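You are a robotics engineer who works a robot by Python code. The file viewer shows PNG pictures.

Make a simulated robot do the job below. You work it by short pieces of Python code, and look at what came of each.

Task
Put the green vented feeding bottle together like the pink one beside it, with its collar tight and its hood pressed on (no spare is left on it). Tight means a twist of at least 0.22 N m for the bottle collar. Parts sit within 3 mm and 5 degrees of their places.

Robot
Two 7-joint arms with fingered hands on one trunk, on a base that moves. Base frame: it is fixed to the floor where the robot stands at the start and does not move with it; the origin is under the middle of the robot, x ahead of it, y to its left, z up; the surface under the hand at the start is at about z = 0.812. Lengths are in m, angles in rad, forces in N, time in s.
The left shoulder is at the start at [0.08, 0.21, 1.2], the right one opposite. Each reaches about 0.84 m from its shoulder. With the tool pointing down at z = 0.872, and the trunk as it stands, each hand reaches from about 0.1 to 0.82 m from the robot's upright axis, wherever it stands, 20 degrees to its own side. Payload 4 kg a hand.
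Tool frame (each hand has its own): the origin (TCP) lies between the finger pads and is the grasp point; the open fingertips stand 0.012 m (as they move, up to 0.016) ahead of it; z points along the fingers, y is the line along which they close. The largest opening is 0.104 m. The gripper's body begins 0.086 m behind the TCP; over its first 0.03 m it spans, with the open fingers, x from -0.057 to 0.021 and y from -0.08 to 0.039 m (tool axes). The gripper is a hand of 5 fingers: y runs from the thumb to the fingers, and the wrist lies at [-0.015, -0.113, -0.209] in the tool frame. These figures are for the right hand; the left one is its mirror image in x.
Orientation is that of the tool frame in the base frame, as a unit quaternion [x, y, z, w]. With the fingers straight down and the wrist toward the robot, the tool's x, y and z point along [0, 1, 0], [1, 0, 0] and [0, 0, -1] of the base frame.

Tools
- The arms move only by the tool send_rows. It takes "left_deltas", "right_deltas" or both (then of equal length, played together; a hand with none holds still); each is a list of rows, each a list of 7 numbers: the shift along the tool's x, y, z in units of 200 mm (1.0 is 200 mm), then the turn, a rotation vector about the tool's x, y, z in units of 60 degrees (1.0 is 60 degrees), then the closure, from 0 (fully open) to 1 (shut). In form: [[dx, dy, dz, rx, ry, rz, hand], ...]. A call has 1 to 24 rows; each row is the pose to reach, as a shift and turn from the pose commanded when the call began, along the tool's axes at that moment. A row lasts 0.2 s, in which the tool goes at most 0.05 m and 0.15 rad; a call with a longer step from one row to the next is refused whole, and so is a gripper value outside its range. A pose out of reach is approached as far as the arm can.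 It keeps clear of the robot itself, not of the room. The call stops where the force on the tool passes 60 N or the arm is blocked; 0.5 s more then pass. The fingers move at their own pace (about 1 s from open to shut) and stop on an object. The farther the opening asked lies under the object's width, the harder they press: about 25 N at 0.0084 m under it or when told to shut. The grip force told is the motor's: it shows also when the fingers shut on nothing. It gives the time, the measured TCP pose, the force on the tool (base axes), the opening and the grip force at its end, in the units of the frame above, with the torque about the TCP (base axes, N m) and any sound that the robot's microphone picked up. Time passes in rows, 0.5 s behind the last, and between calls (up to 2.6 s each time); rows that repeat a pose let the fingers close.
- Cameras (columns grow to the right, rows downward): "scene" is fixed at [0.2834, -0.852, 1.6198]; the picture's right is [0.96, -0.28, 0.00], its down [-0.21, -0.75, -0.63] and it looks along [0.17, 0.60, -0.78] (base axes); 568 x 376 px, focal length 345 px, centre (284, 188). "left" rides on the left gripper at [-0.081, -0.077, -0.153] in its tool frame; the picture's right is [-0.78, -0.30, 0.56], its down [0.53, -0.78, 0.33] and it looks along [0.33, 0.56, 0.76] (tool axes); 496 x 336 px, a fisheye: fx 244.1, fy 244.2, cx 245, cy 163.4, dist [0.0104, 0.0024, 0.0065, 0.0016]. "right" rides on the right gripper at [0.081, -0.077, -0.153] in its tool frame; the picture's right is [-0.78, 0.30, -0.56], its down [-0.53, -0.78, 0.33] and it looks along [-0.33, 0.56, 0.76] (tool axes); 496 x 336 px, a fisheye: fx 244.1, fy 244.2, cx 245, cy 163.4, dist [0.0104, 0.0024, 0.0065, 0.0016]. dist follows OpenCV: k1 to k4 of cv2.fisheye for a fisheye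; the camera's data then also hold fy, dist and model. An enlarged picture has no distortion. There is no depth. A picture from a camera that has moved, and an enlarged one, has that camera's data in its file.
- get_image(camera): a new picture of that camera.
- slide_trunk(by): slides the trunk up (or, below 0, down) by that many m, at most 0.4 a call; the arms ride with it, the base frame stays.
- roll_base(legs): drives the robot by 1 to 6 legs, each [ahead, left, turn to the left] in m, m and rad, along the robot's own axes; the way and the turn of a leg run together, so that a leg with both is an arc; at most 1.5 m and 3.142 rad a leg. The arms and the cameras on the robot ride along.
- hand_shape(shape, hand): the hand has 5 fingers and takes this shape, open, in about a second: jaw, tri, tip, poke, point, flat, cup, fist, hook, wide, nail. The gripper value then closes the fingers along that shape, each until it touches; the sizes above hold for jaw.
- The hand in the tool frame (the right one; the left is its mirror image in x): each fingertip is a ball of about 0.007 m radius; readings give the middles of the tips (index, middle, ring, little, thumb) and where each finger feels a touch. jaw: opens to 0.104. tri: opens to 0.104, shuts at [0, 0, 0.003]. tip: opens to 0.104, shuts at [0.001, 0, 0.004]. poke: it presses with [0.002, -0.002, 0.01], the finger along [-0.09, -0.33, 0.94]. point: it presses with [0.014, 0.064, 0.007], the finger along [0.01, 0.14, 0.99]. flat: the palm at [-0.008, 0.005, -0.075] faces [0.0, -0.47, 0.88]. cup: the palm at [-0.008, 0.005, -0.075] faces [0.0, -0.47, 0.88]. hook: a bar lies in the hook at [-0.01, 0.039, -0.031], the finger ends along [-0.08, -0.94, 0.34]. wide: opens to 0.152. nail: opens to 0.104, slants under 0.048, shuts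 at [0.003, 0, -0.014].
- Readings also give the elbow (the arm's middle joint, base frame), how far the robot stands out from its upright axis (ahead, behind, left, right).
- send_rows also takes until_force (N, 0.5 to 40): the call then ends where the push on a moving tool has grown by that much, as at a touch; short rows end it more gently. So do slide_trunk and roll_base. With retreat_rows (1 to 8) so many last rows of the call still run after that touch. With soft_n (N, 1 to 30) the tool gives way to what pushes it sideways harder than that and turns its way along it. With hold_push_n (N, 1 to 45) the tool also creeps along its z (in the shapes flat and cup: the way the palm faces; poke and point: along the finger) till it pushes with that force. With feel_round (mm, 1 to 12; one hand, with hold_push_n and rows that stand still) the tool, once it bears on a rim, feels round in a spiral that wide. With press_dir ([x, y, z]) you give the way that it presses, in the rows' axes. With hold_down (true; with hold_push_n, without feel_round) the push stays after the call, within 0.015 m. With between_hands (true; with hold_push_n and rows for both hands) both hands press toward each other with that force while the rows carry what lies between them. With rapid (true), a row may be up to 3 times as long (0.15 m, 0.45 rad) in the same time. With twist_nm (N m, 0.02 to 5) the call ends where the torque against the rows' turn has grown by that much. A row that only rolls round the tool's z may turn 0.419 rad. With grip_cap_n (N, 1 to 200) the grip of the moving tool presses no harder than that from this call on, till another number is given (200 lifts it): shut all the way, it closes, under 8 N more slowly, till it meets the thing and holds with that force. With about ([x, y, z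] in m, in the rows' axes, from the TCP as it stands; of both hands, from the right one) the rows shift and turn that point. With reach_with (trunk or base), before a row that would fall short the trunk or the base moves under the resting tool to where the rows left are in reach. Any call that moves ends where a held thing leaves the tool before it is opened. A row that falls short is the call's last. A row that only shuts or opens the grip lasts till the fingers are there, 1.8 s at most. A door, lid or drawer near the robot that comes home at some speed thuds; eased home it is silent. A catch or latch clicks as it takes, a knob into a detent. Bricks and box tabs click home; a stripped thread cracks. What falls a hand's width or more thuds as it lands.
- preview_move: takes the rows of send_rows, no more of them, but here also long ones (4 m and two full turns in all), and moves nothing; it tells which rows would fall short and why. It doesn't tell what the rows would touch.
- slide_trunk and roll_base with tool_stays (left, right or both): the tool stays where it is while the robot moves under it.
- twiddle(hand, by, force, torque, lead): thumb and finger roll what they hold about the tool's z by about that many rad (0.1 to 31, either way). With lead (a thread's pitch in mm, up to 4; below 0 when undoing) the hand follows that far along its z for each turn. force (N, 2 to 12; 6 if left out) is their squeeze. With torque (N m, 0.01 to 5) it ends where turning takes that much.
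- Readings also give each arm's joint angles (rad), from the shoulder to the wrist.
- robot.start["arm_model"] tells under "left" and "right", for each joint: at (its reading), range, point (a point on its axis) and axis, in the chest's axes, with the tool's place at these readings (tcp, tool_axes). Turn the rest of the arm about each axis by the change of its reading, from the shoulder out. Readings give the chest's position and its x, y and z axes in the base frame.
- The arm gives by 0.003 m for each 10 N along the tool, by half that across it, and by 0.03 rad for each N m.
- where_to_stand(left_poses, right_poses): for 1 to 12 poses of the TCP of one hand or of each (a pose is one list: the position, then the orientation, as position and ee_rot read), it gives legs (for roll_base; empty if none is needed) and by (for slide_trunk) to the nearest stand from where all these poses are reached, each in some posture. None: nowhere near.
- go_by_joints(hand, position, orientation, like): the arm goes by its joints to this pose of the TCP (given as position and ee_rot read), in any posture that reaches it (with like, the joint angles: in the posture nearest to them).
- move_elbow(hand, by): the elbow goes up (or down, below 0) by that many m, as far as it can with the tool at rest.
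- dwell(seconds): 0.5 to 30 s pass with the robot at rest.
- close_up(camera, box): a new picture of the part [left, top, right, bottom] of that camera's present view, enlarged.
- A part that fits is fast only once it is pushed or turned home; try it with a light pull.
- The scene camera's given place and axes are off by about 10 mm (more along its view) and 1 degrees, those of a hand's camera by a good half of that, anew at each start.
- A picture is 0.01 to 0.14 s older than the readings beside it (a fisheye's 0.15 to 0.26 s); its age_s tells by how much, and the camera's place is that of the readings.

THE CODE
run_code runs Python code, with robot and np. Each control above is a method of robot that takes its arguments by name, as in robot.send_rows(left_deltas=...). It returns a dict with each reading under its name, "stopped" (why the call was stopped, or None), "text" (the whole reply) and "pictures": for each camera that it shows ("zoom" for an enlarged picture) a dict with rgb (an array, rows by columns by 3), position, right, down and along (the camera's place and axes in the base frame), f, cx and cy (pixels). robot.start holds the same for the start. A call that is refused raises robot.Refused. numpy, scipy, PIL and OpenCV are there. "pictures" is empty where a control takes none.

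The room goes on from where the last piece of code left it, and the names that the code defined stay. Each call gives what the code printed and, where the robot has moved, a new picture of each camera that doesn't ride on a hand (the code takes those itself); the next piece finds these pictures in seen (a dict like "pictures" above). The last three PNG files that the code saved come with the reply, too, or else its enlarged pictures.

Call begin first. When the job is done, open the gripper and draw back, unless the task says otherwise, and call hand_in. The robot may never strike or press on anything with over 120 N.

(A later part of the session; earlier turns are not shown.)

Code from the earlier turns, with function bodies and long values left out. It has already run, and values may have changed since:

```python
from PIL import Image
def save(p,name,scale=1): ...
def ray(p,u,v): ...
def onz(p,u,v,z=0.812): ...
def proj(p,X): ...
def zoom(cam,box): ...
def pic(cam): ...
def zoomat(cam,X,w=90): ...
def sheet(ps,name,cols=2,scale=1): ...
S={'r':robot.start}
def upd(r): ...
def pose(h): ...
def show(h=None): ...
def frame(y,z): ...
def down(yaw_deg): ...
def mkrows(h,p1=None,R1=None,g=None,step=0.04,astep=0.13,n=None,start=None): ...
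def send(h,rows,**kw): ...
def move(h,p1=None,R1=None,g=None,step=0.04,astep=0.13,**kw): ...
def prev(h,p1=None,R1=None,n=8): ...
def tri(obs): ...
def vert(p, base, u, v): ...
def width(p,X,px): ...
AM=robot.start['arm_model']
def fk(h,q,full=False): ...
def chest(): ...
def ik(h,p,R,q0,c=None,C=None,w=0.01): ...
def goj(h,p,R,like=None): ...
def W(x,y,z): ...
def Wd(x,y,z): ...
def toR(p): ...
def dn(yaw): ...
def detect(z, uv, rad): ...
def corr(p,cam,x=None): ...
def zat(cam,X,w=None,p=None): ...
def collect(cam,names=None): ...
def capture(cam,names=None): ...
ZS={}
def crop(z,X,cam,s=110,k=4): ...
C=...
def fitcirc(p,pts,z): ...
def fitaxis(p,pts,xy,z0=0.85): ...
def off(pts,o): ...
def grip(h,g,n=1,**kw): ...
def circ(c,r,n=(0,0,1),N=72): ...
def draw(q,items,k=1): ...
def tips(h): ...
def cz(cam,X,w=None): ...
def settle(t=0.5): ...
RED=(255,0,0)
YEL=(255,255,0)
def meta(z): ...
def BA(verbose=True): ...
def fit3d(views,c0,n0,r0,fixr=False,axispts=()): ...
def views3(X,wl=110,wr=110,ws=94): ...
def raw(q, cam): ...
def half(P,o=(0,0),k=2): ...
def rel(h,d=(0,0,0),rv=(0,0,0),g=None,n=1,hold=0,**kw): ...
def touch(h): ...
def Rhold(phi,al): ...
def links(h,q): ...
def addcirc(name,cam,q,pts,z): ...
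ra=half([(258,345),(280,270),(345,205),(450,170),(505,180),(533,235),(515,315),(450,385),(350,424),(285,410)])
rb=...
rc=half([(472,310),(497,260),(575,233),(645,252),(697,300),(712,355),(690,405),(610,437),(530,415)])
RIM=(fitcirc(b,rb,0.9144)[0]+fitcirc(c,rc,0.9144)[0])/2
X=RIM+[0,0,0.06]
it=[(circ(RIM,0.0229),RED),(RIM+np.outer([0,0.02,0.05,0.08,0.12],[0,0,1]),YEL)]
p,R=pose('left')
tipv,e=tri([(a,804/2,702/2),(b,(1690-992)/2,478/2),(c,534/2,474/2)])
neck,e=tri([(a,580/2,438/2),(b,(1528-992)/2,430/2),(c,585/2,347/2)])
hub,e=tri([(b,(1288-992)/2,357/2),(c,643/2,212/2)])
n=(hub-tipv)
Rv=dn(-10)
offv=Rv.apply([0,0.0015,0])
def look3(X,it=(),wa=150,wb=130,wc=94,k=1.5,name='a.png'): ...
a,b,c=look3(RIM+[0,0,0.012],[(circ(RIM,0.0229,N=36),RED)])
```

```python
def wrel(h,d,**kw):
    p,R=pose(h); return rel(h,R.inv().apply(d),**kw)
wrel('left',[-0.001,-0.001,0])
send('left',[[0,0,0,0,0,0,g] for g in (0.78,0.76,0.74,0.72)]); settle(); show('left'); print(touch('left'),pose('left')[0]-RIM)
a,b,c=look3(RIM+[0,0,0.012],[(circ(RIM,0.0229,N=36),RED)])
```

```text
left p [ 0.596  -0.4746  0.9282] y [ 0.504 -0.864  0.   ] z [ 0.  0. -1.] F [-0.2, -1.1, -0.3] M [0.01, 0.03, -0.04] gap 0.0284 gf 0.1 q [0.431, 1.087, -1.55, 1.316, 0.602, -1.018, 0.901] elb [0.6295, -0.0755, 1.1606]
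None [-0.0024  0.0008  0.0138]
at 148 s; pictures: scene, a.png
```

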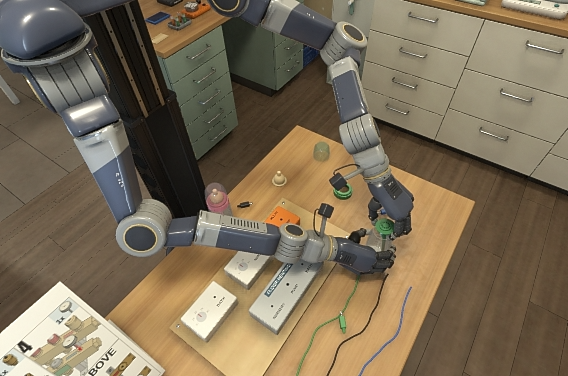

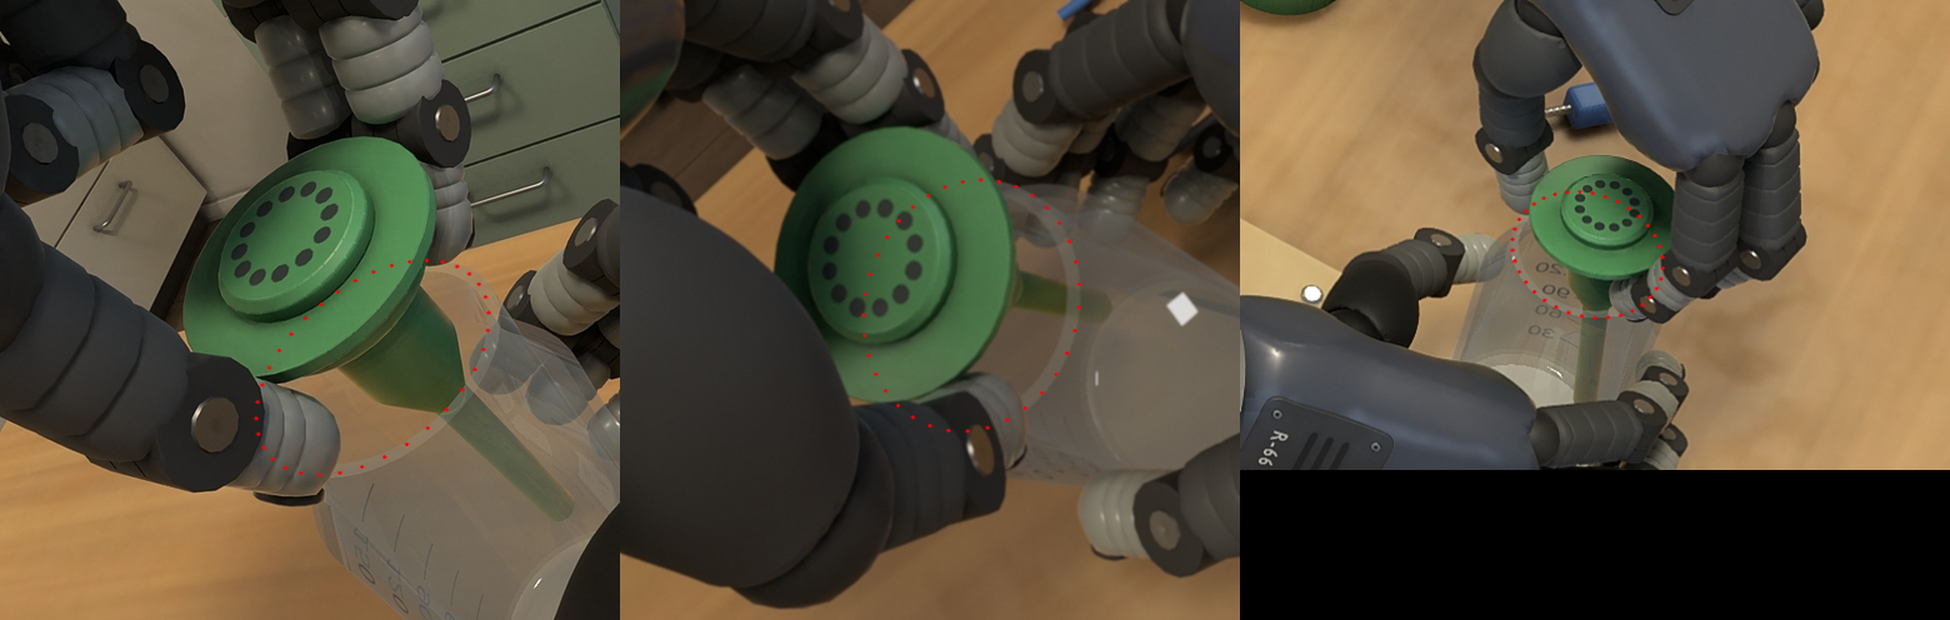

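```python
rows=[[0,0,dz/0.2,0,0,0,g] for dz,g in ((0.001,0.70),(0.0015,0.68),(0.002,0.66),(0.003,0.64))]
send('left',rows); settle(); show('left'); print(touch('left'),pose('left')[0]-RIM)
a,b,c=look3(RIM+[0,0,0.012],[(circ(RIM,0.0229,N=36),RED)])
```

```text
left p [ 0.596  -0.4747  0.9262] y [ 0.504 -0.864  0.002] z [ 0.001 -0.002 -1.   ] F [-0.6, 1.1, 2.5] M [-0.03, -0.02, 0.0] gap 0.0368 gf 0.1 q [0.428, 1.082, -1.552, 1.311, 0.593, -1.012, 0.906] elb [0.6271, -0.0761, 1.157]
[None, [0.0073, 0.0224, 0.0107], None, None, None] [-0.0024  0.0007  0.0118]
at 150 s; pictures: scene, a.png
```

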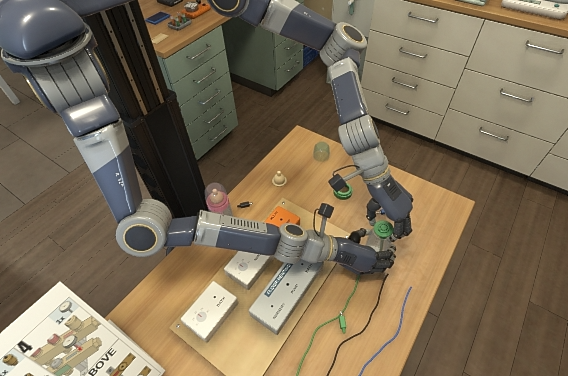

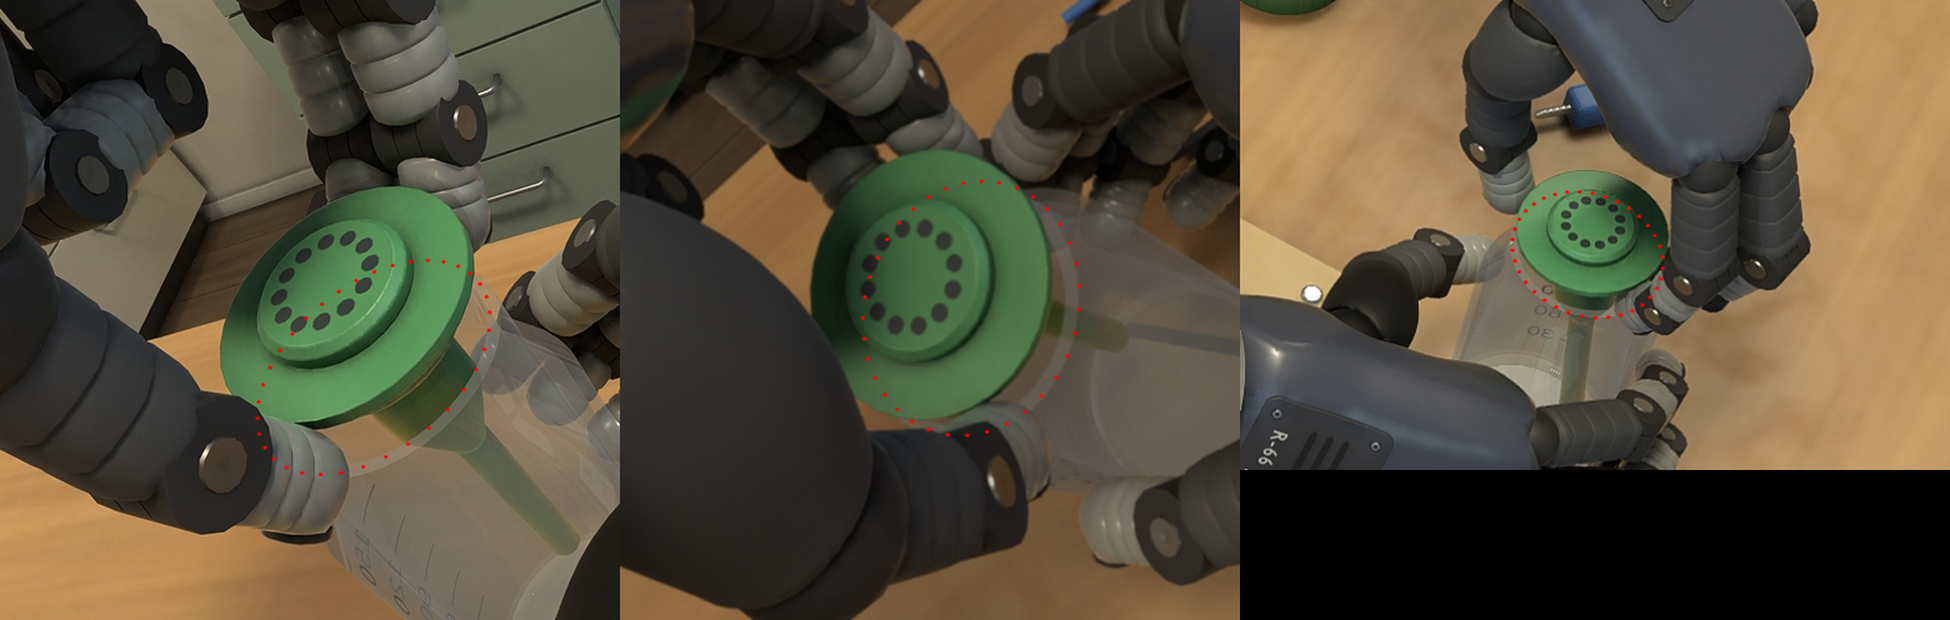

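```python
k=1.25
hub,e=tri([(a,322/k,281/k),(b,(913-620)/k,277/k),(c,(1593-1240)/k,222/k)]); print('hub',hub-RIM,e)
tp,e=tri([(a,568/k,545/k),(b,(1118-620)/k,336/k)]); print('tip',tp-RIM,e)
n=(hub-tp)/np.linalg.norm(hub-tp); print(n,'step bottom',hub-n*0.014-RIM)
print(tips('left')[[0,1,4]]-RIM)
```

```text
hub [-0.0026 -0.0009  0.02  ] [0.001  0.0006 0.0004]
tip [ 0.0152 -0.0101 -0.0997] [0.0005 0.0005]
[-0.1467  0.0753  0.9863] step bottom [-0.0006 -0.002   0.0062]
[[ 0.0026 -0.0259  0.0084]
 [ 0.0172 -0.0164  0.0077]
 [-0.0159  0.0247  0.0087]]
at 150 s; pictures: none, as the robot has not moved
```

```python
p,R=pose('left'); d=R.inv().apply([0.001,0.001,0])
rows=[[d[0]/0.2,d[1]/0.2,dz/0.2,0,0,0,g] for dz,g in ((0.0,0.61),(0.0005,0.595),(0.001,0.58),(0.002,0.565),(0.002,0.55),(0.002,0.52),(0.002,0.48),(0.002,0.42))]
r=send('left',rows); print(r['stopped'],[l for l in r['text'].split('\n') if 'sound' in l or 'hear' in l]); settle(); show('left'); print(touch('left'),pose('left')[0]-RIM)
a,b,c=look3(RIM+[0,0,0.005],[(circ(RIM,0.0229,N=36),RED)])
```

```text
None []
left p [ 0.5988 -0.4731  0.9241] y [ 0.504 -0.864  0.   ] z [ 0.  0. -1.] F [0.4, 0.0, 0.3] M [-0.02, -0.02, 0.01] gap 0.06 gf 0.0 q [0.435, 1.077, -1.553, 1.311, 0.593, -1.009, 0.901] elb [0.63, -0.0733, 1.1576]
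None [0.0004 0.0023 0.0097]
at 153 s; pictures: scene, a.png
```

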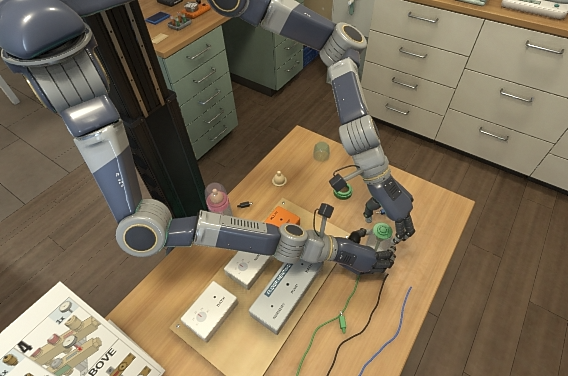

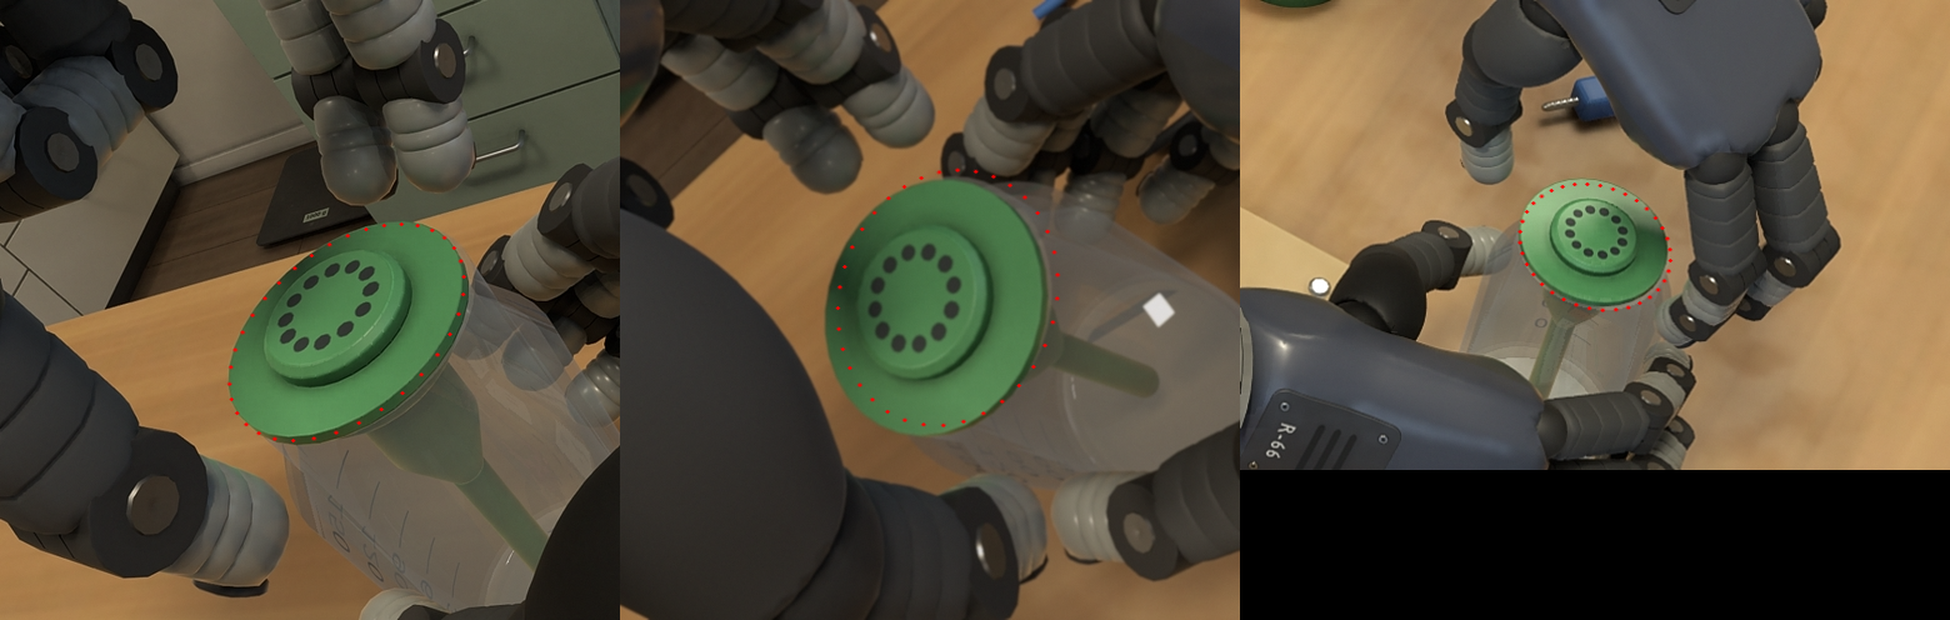

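```python
p,R=pose('left'); move('left',p+[0,0,0.05],step=0.015); move('left',p+[0,0,0.12]+Wd(-0.08,0.08,0),step=0.03)
settle(); a=cz('right',RIM,90); c=cz('scene',RIM,94)
sheet([a,c],'a.png',scale=1.6)
scc=corr(pic('scene'),'scene')
def recirc(key,pts,o,z):
    q=C[key]; x=ZS[key]; q2=dict(q); cc=corr(x,'scene')
    for kk in ('position','right','down','along'): q2[kk]=cc[kk]
    return q2,fitcirc(q2,off(pts,o),z)
ZT=0.803
qt,t=recirc('teat',[(590,365),(943,365),(860,478),(660,470),(620,295),(905,275),(630,448),(915,437)],(500,0),ZT+0.002); TEAT=np.r_[t[0][:2],ZT]; print(t,vert(qt,t[0],252,160))
qc,t=recirc('collar',[(70,795),(100,868),(170,917),(250,931),(330,915),(392,868),(416,800)],(0,500),ZT); COL=t[0]; print(t)
qh,t=recirc('hood',[(597,830),(625,905),(690,952),(755,965),(830,947),(885,900),(908,830)],(500,500),ZT); HOOD=t[0]; print(t)
print(toR(TEAT),toR(COL),toR(HOOD))
print(prev('left',TEAT+[0,0,0.12],dn(-30)))
q_,e,el,mg=ik('left',TEAT+[0,0,0.012],dn(-30),S['r']['left_joint angles']); print(q_,e,mg,links('left',q_))
```

```text
(array([ 0.4274, -0.1609,  0.805 ]), np.float64(0.022490204755215182), np.float64(0.00031549533725637804)) [ 0.4268 -0.1607  0.8436]
(array([ 0.5961, -0.2599,  0.803 ]), np.float64(0.028218669757302365), np.float64(0.0004421525361367265))
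(array([ 0.5869, -0.0966,  0.803 ]), np.float64(0.02791088077250549), np.float64(0.0012995678522426043))
[0.2473 0.1323 0.803 ] [0.4317 0.1976 0.803 ] [0.3008 0.2957 0.803 ]
every row is in reach
left fingertips at the last pose, as now bent (base frame): [[0.424, -0.199, 0.918], [0.442, -0.196, 0.918], [0.45, -0.15, 0.978], [0.461, -0.147, 0.984], [0.42, -0.124, 0.918]]
[ 1.4047  0.9133 -2.5456  2.0043  0.1493 -0.8154  0.8071] 0.20358478937066282 0.020000000114101635 [array([0.1107, 0.4617, 1.1295]), array([0.2153, 0.1927, 1.0454]), array([0.2425, 0.1727, 0.9841])]
at 156 s; pictures: scene, a.png
```

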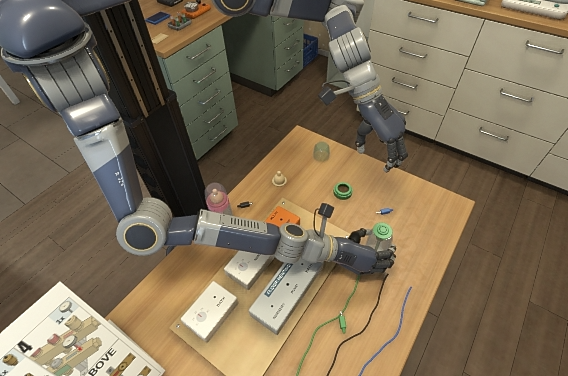

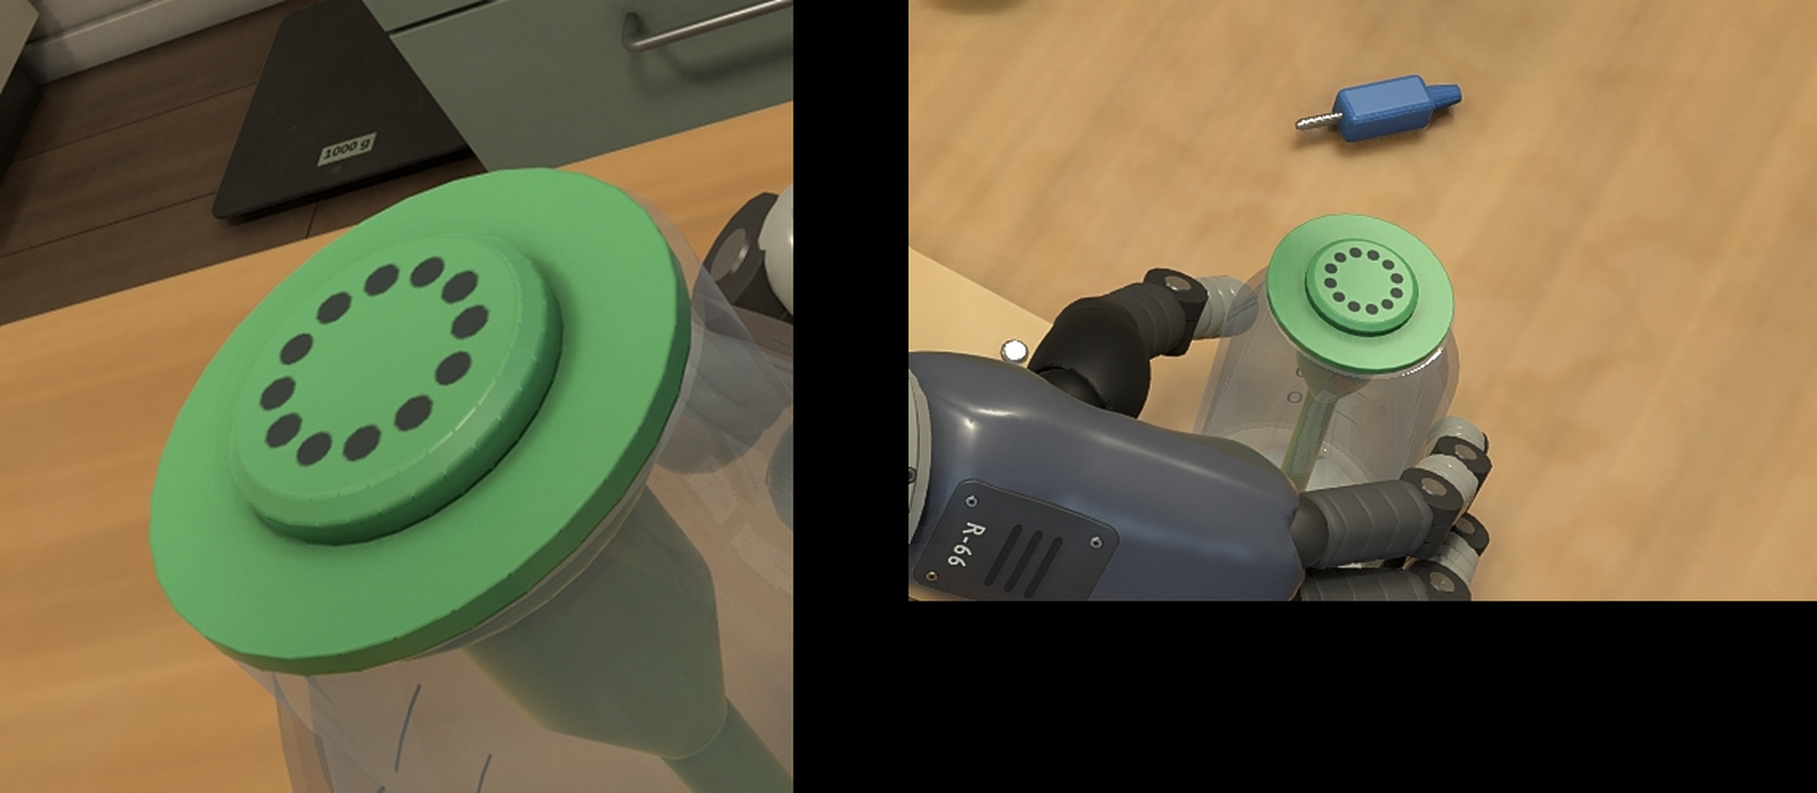

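```python
move('left',TEAT+[0,0,0.22],dn(-30),step=0.03); show('left'); print(links('left',S['r']['left_joint angles']))
print(prev('left',TEAT+[0,0,0.012],dn(-30)))
move('left',TEAT+[0,0,0.07],dn(-30),step=0.025); settle(); show('left'); print(links('left',S['r']['left_joint angles']))
b=cz('left',TEAT+[0,0,0.02],80); c=cz('scene',TEAT+[0,0,0.03],94)
it=[(circ(TEAT+[0,0,0.002],0.0225),RED),(TEAT+np.outer([0.002,0.012,0.022,0.0406],[0,0,1]),YEL)]
sheet([draw(b,it,2),draw(c,it,2)],'a.png')
```

```text
left p [ 0.4707 -0.2076  1.0286] y [ 0.25  -0.968 -0.   ] z [-0.002 -0.    -1.   ] F [0.1, 0.3, 0.3] M [-0.01, 0.0, -0.02] gap 0.0602 gf 0.1 q [1.293, 1.141, -1.916, 2.517, 0.572, -1.283, 0.845] elb [0.6234, 0.1488, 1.1805]
[array([0.1377, 0.485 , 1.18  ]), array([0.2115, 0.1994, 1.238 ]), array([0.2497, 0.1811, 1.1823])]
left hand would fall short: row 5, 6, 7, 8 (row 5: joint 3 at its end (1 is at the shoulder); short by 0.018 m and 0.0 rad; another posture of the arm reaches the last pose; with reach_with the robot looks for a place from which the rows are in reach)
left fingertips at the last pose, as now bent (base frame): [[0.424, -0.2, 0.811], [0.442, -0.197, 0.811], [0.449, -0.15, 0.87], [0.46, -0.147, 0.877], [0.419, -0.124, 0.811]]
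left p [ 0.4409 -0.1784  0.928 ] y [ 0.205 -0.979  0.   ] z [ 0.002  0.    -1.   ] F [-0.1, -0.3, 0.4] M [0.03, -0.02, 0.0] gap 0.0602 gf 0.1 q [1.452, 1.103, -2.562, 2.368, -0.033, -0.963, 1.021] elb [0.6028, 0.1786, 1.1809]
[array([0.1014, 0.4896, 1.1782]), array([0.1743, 0.201 , 1.1362]), array([0.2116, 0.181 , 1.0806])]
at 160 s; pictures: scene
```

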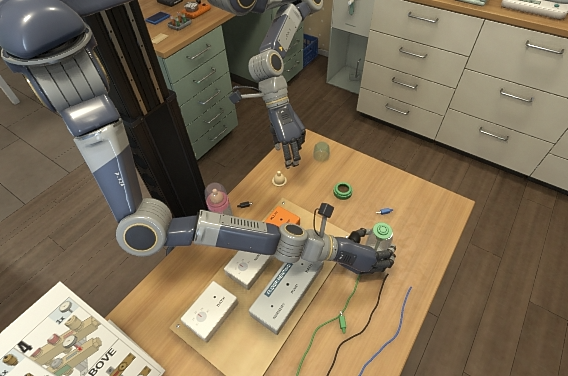

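```python
rng=np.random.default_rng(0)
def iks(h,P,R,n=12):
    out=[]; rg=np.array(AM[h]['range'])
    seeds=[S['r'][h+'_joint angles']]+[np.array([rng.uniform(-0.5,1.6),rng.uniform(0,1.4),rng.uniform(-2,0.5),rng.uniform(1,2.2),rng.uniform(-1,2),rng.uniform(-1.6,0),rng.uniform(-1,1)]) for _ in range(n)]
    for s in seeds:
        q_,e,el,mg=ik(h,P,R,s,w=0.005)
        if e<0.002: out.append((mg,q_))
    out.sort(key=lambda t:-t[0]); return out
for yaw in (-100,-80,-60,-30,0,20):
    o=iks('left',TEAT+[0,0,0.012],dn(yaw),8)
    print(yaw,len(o))
    for mg,q_ in o[:2]: print('  ',round(mg,2),np.round(q_,2),*links('left',q_)[:2])
for yaw in (-80,-100): print(prev('left',TEAT+[0,0,0.012],dn(yaw),n=12))
```

```text
-100 9
   0.32 [-0.14 -0.27  0.2   1.8   0.68 -1.68 -1.78] [-0.0181  0.2239  1.015 ] [0.2819 0.2414 1.0242]
   0.25 [ 1.44  0.89 -2.31  1.8   1.33 -0.89 -1.28] [0.0955 0.4566 1.1207] [0.2818 0.2413 1.0242]
-80 9
   0.54 [ 0.   -0.4   0.12  1.88  0.69 -1.47 -1.58] [-0.0561  0.212   1.0308] [0.2425 0.2466 1.0242]
   0.54 [ 0.01 -0.4   0.12  1.88  0.69 -1.47 -1.58] [-0.056   0.211   1.0308] [0.2425 0.2466 1.0242]
-60 7
   0.61 [ 0.16 -0.55  0.02  1.95  0.65 -1.23 -1.38] [-0.0912  0.1873  1.0532] [0.2037 0.2381 1.0242]
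   0.61 [ 0.22 -0.55 -0.02  1.95  0.63 -1.25 -1.41] [-0.0892  0.177   1.0533] [0.2037 0.238  1.0242]
-30 6
   0.42 [-0.2  -0.73  0.01  2.02  0.32 -0.69 -0.51] [-0.1314  0.2585  1.0892] [0.1566 0.202  1.0242]
   0.41 [-0.47 -0.74  0.1   2.02  0.21 -0.64 -0.23] [-0.1152  0.3117  1.0913] [0.1566 0.202  1.0241]
0 6
   0.34 [ 0.1  -0.81 -0.3   2.01 -0.44 -0.6   0.32] [-0.1508  0.1978  1.1066] [0.1339 0.1474 1.0241]
   0.34 [ 0.12 -0.82 -0.31  2.01 -0.43 -0.59  0.3 ] [-0.1513  0.1928  1.1077] [0.1338 0.1474 1.0241]
20 3
   0.04 [ 0.91 -1.11 -0.46  1.96 -0.42 -0.31 -0.11] [-0.0969  0.0014  1.1825] [0.1356 0.1077 1.0241]
   0.03 [ 0.93 -1.12 -0.45  1.96 -0.38 -0.31 -0.17] [-0.0933 -0.0027  1.1848] [0.1356 0.1076 1.0241]
left hand would fall short: row 1, 2, 3 (row 1: joint 3 at its end (1 is at the shoulder); short by 0.006 m and 0.035 rad; another posture of the arm reaches the last pose; with reach_with the robot looks for a place from which the rows are in reach)
left fingertips at the last pose, as now bent (base frame): [[0.397, -0.182, 0.809], [0.41, -0.194, 0.809], [0.451, -0.17, 0.868], [0.46, -0.176, 0.875], [0.452, -0.131, 0.809]]
every row is in reach
left fingertips at the last pose, as now bent (base frame): [[0.391, -0.17, 0.809], [0.4, -0.186, 0.809], [0.446, -0.178, 0.868], [0.452, -0.187, 0.875], [0.46, -0.141, 0.809]]
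at 160 s; pictures: scene
```

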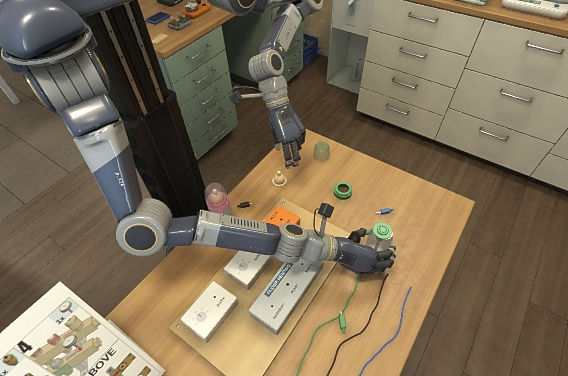

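```python
p,R=pose('left')
move('left',TEAT+[0,0,0.13]+Wd(0.03,0,0),dn(-90),step=0.03); show('left')
move('left',TEAT+[0,0,0.065],dn(-90),step=0.02); settle(); show('left'); print(links('left',S['r']['left_joint angles']),pose('left')[0]-TEAT)
print(prev('left',TEAT+[0,0,0.012],dn(-90)))
b=cz('left',TEAT+[0,0,0.02],80); c=cz('scene',TEAT+[0,0,0.03],94)
it=[(circ(TEAT+[0,0,0.002],0.0225),RED),(TEAT+np.outer([0.002,0.012,0.022,0.0406],[0,0,1]),YEL)]
sheet([draw(b,it,2),draw(c,it,2)],'teat.png')
```

```text
left p [ 0.4475 -0.1822  0.9299] y [-0.763 -0.647  0.003] z [-0.005  0.003 -1.   ] F [0.0, 0.1, 0.2] M [-0.01, 0.02, 0.01] gap 0.0602 gf 0.1 q [1.386, 1.133, -2.091, 2.091, 1.424, -0.923, -0.892] elb [0.6152, 0.1684, 1.1829]
left p [ 0.4251 -0.1599  0.8686] y [-0.768 -0.64  -0.001] z [ 0.002 -0.001 -1.   ] F [0.6, -0.3, 0.6] M [-0.01, 0.02, -0.03] gap 0.0602 gf 0.1 q [1.471, 1.047, -2.334, 2.012, 1.278, -0.784, -0.977] elb [0.5918, 0.1788, 1.1612]
[array([0.092 , 0.4817, 1.1608]), array([0.2588, 0.246 , 1.0775]), array([0.2587, 0.2038, 1.0216])] [-0.0023  0.001   0.0656]
every row is in reach
left fingertips at the last pose, as now bent (base frame): [[0.395, -0.179, 0.811], [0.407, -0.193, 0.811], [0.451, -0.177, 0.87], [0.459, -0.184, 0.877], [0.458, -0.138, 0.812]]
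at 167 s; pictures: scene
```

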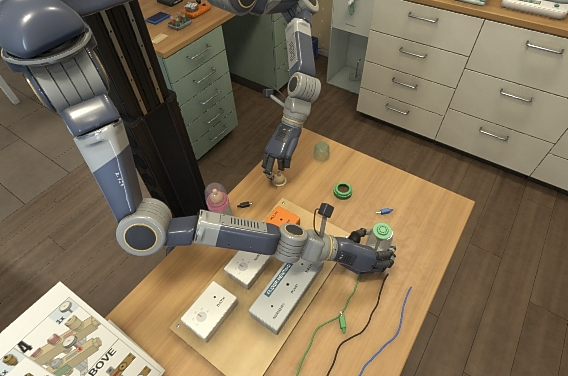

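```python
Image.fromarray(draw(b,it,2)).save('a.png'); Image.fromarray(draw(c,it,2)).save('b.png')
```

```text
at 167 s; pictures: a.png, b.png
```

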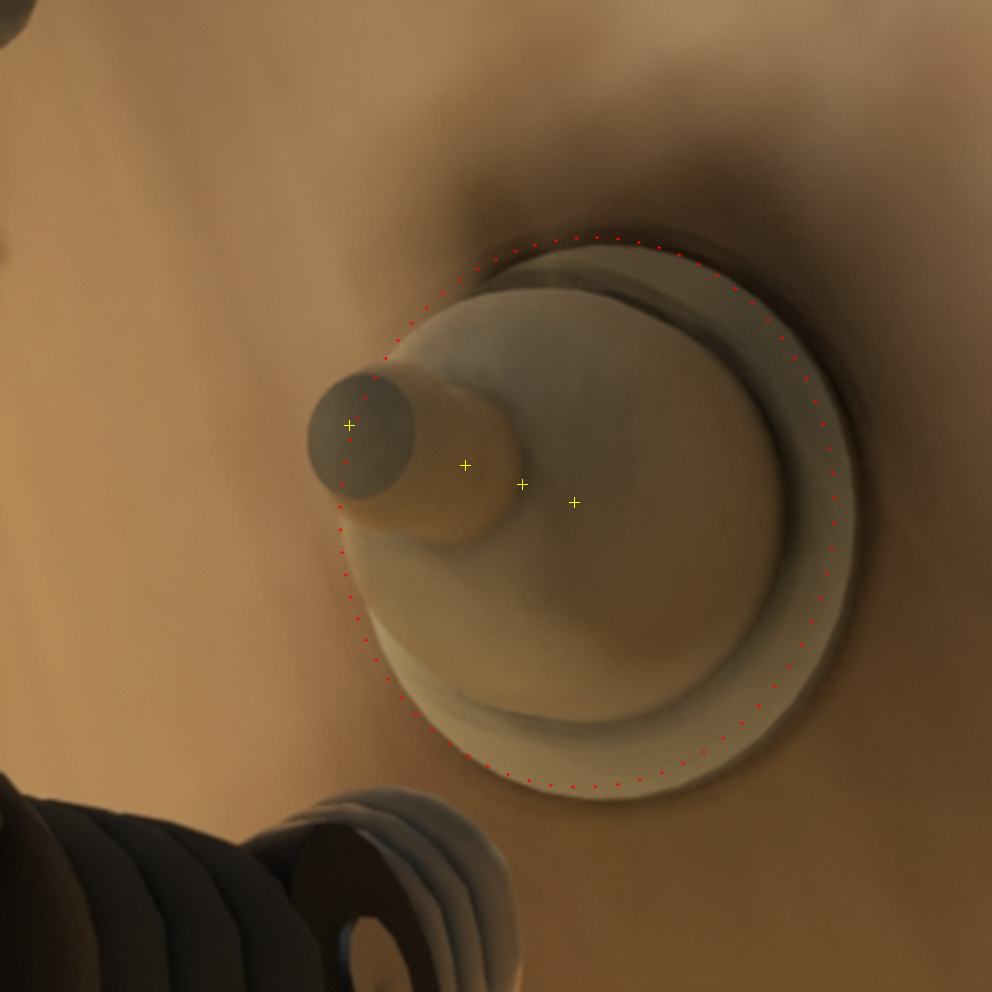

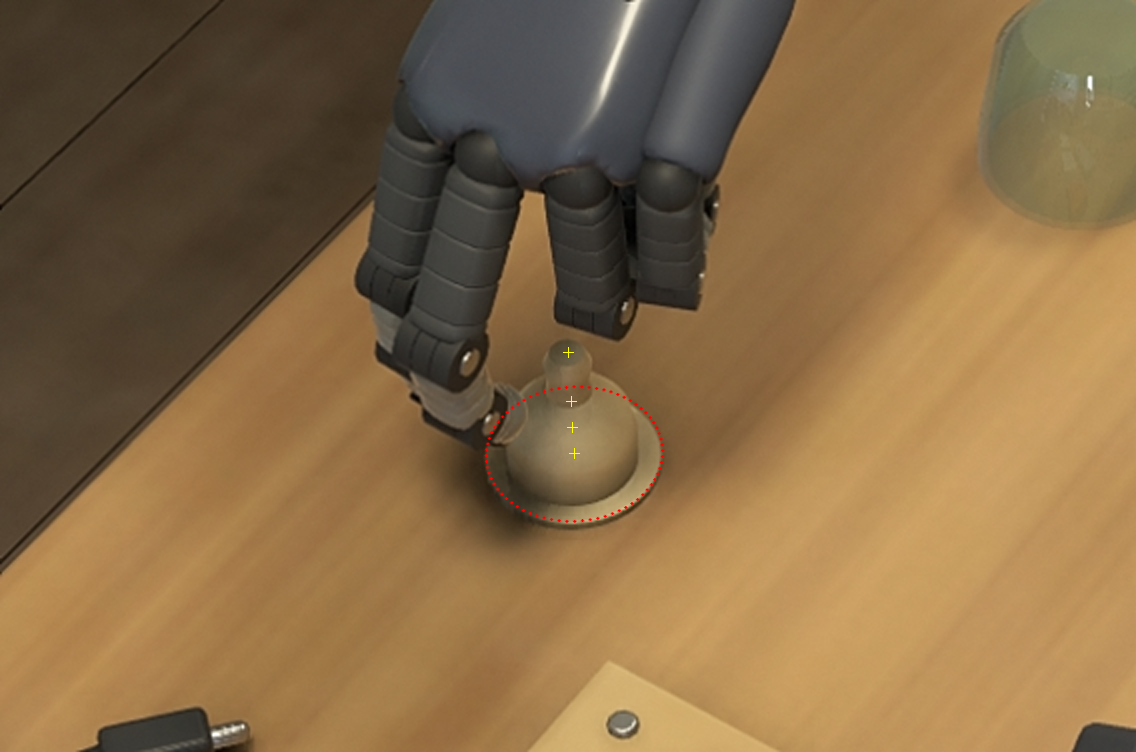

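```python
tb=half([(605,245),(720,275),(810,370),(855,510),(820,665),(730,768),(605,800),(480,765),(400,685)])
print(fitcirc(b,tb,0.805),fitcirc(b,tb,0.803),tri([(b,362/2,436/2),(c,568/2,352/2)]))
TE=fitcirc(b,tb,0.8045)[0]
Rt=dn(-90)
move('left',np.r_[TE[:2],0.826]-Rt.apply([0,0.0007,0]),Rt,step=0.012); 
grip('left',0.52); settle(); show('left')
p,R=pose('left')
r=rel('left',[0,0,0.018],n=12,until_force=2); print(r['stopped']); settle(); show('left'); print(touch('left'),tips('left')[[0,1,4]]-TE, S['r']['left_mean force'])
p,R=pose('left'); b=cz('left',TEAT+[0,0,0.015],120); c=cz('scene',TEAT+[0,0,0.03],94)
sheet([b,c],'a.png',scale=1.6)
```

```text
(array([ 0.4279, -0.159 ,  0.805 ]), np.float64(0.022545213479476692), np.float64(0.0003835726861466382)) (array([ 0.4279, -0.16  ,  0.803 ]), np.float64(0.022753919418199108), np.float64(0.000387123501822368)) (array([ 0.4277, -0.1601,  0.8428]), array([0.0002, 0.0002]))
left p [ 0.4315 -0.1602  0.8241] y [-0.768 -0.64  -0.001] z [ 0.002 -0.001 -1.   ] F [0.5, 0.3, -0.7] M [0.03, 0.03, -0.02] gap 0.0505 gf 0.0 q [1.464, 0.988, -2.391, 1.873, 1.302, -0.716, -1.089] elb [0.5859, 0.1742, 1.1446]
stopped in row 11 (left hand): the force on the tool changed by as much as was asked; the commanded pose now lies on the row's line, as far along as the tool got
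left p [ 0.4319 -0.1608  0.8126] y [-0.768 -0.64   0.002] z [-0.001 -0.002 -1.   ] F [-0.3, 0.5, 0.1] M [0.0, 0.01, 0.01] gap 0.0505 gf 0.1 q [1.461, 0.965, -2.407, 1.831, 1.309, -0.696, -1.121] elb [0.5861, 0.175, 1.1402]
[[-0.0138, 0.0343, 0.0116], None, None, None, None] [[-0.0266 -0.0154  0.0048]
 [-0.0148 -0.0293  0.0057]
 [ 0.0296  0.0196  0.005 ]] [-0.07, -0.01, 0.72]
at 173 s; pictures: scene, a.png
```

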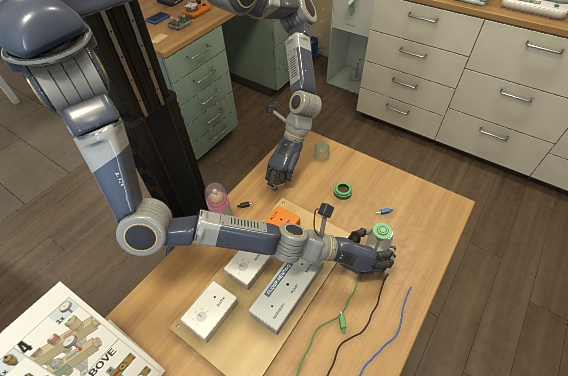

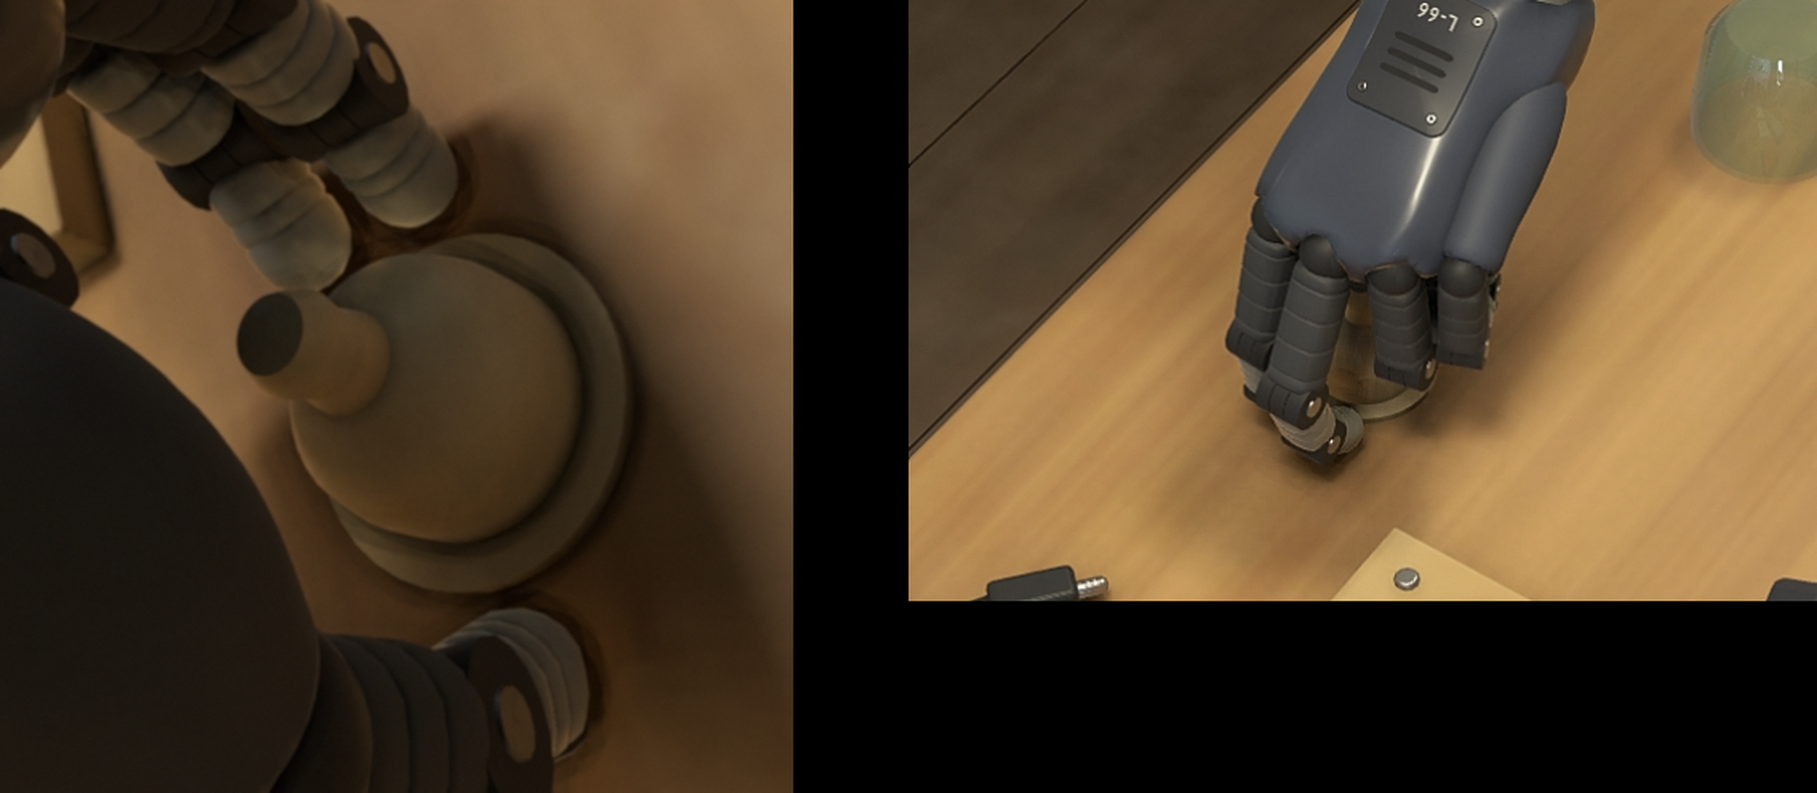

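```python
ZT=0.8015
tb=[(u/1.6,v/1.6) for u,v in [(490,233),(560,255),(612,315),(632,395),(615,490),(555,565),(465,593),(380,570),(340,520)]]
c_,r_,e=fitcirc(b,tb,ZT+0.0025); print(c_,r_,e,R.inv().apply(c_-p))
d=R.inv().apply(c_-p); d[1]-=0.0008; d[2]=-0.0032
rel('left',d,n=2,hold=1); 
send('left',[[0,0,0,0,0,0,g] for g in (0.6,0.65,0.69,0.73,0.76,0.76)],grip_cap_n=5); settle(); show('left'); print(touch('left'),S['r']['left_fingertips'])
p,R=pose('left'); b=cz('left',TEAT+[0,0,0.015],120); c=cz('scene',TEAT+[0,0,0.03],94)
sheet([b,c],'a.png',scale=1.6)
```

```text
[ 0.4285 -0.1589  0.804 ] 0.022679103430590188 0.0004735605653122428 [-0.0036  0.0013  0.0086]
left p [ 0.4267 -0.1566  0.8151] y [-0.763 -0.647  0.001] z [ 0.001 -0.003 -1.   ] F [-0.8, -0.1, -0.5] M [0.03, -0.05, 0.01] gap 0.03 gf 3.8 q [1.477, 0.97, -2.424, 1.852, 1.283, -0.688, -1.094] elb [0.5819, 0.175, 1.1413]
[[-0.0048, 0.0158, 0.0042], [0.0075, 0.017, 0.0032], None, None, [0.0001, -0.0142, 0.0024]] [[-0.0088, 0.021, 0.0038], [0.009, 0.0227, 0.0033], [0.0251, -0.0062, -0.0624], [0.0361, -0.0079, -0.0667], [0.0001, -0.0206, 0.0038]]
at 177 s; pictures: scene, a.png
```

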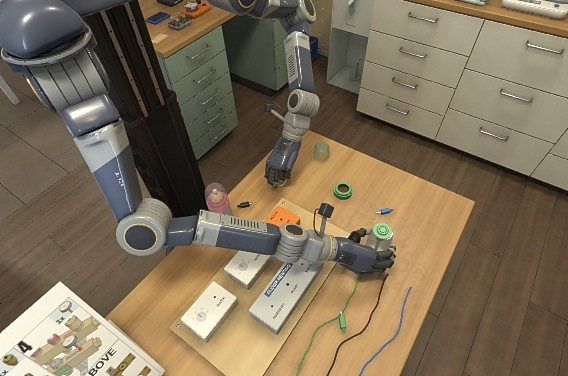

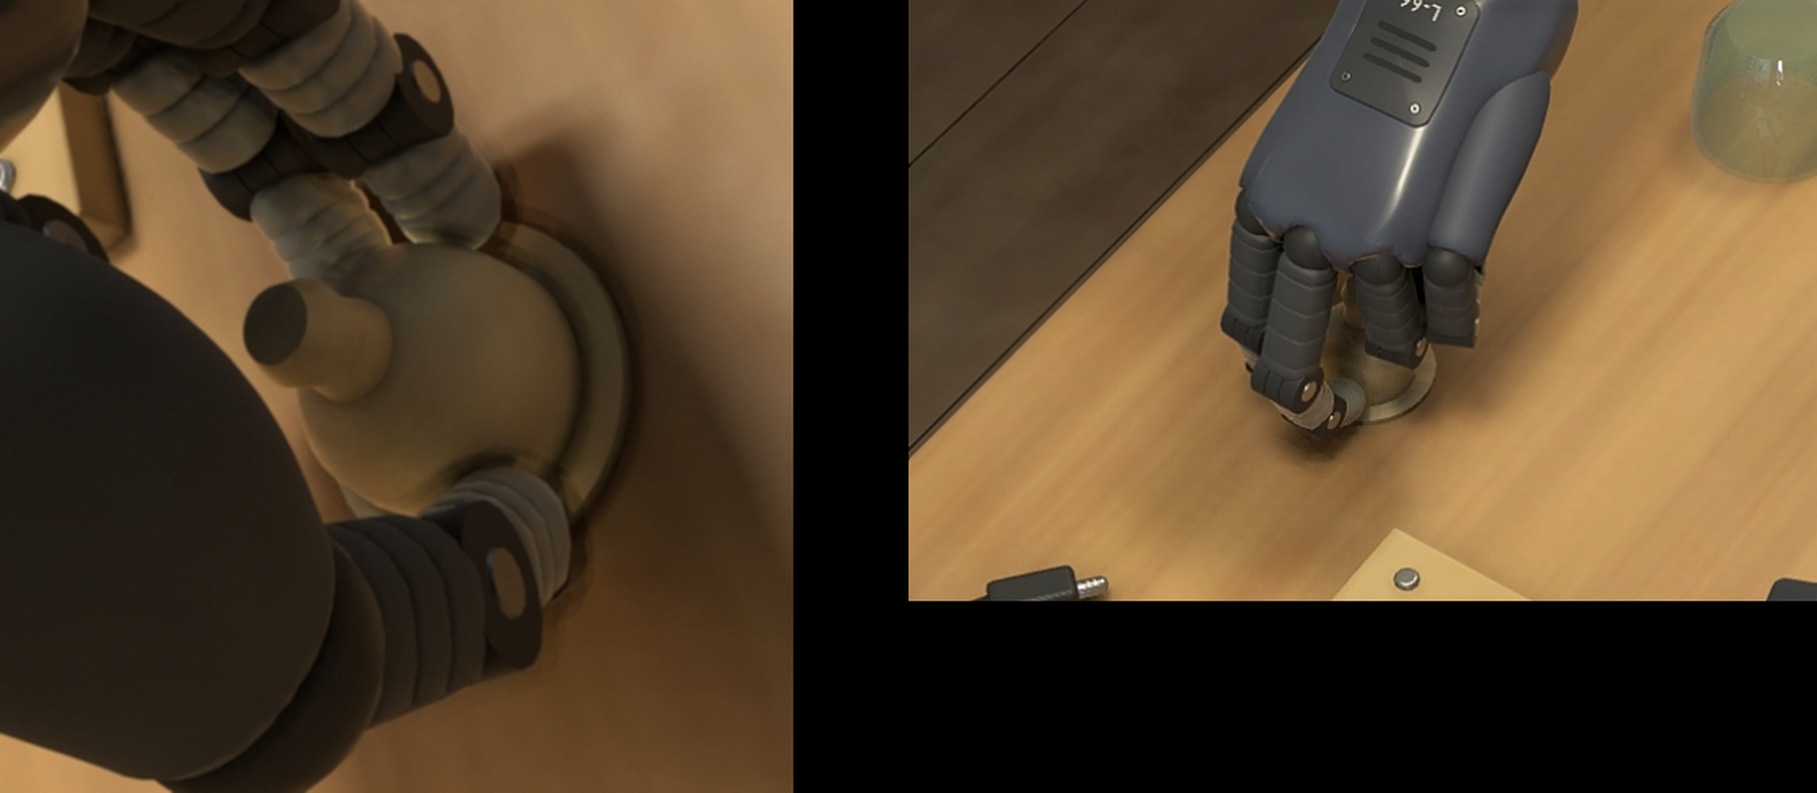

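```python
p,R=pose('left')
move('left',p+[0,0,0.02],step=0.005); settle(); show('left'); print(touch('left'))
b0=cz('left',pose('left')[0],120)
if touch('left') is not None and S['r']['left_finger_gap']>0.027:
    move('left',p+[0,0,0.10]+Wd(0.03,0,0),step=0.02)
    move('left',W(0.42,0.12,0.99),dn(-55),step=0.025,astep=0.1)
    move('left',RIM+[0,0,0.07],dn(-10),step=0.025,astep=0.1)
    move('left',RIM+[0,0,0.035],dn(-10),step=0.012); settle(); show(); print(touch('left'))
a,b,c=look3(RIM+[0,0,0.022],[(circ(RIM+[0,0,0.002],0.0227,N=36),RED)],wa=130,wb=120)
```

```text
left p [ 0.4283 -0.1569  0.8354] y [-0.763 -0.647  0.001] z [ 0.001 -0.003 -1.   ] F [-0.2, 0.4, 0.4] M [0.0, -0.03, 0.01] gap 0.03 gf 3.1 q [1.478, 1.005, -2.395, 1.915, 1.279, -0.719, -1.049] elb [0.5905, 0.1811, 1.1508]
[[-0.0049, 0.0159, 0.0041], [0.0082, 0.017, 0.0022], None, None, [0.0006, -0.0143, 0.0028]]
left p [ 0.5986 -0.4749  0.9507] y [ 0.495 -0.869  0.005] z [-0.    -0.006 -1.   ] F [-0.4, 0.3, 0.5] M [0.0, 0.01, 0.0] gap 0.0301 gf 3.3 q [0.435, 1.059, -1.447, 1.349, 0.586, -1.084, 0.82] elb [0.6257, -0.0706, 1.1514]
right p [ 0.5995 -0.4738  0.8684] y [ 0.47  -0.883  0.001] z [ 0.786  0.418 -0.456] F [-0.1, -0.4, -0.5] M [-0.01, 0.02, -0.03] gap 0.0517 gf 6.9 q [0.316, 0.51, -1.126, 0.956, 1.632, -0.079, 0.096] elb [0.0922, -0.3867, 1.0349]
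[[-0.005, 0.0154, 0.0044], [0.0075, 0.0165, 0.0043], None, None, [0.0006, -0.0158, 0.0029]]
at 186 s; pictures: scene, a.png
```

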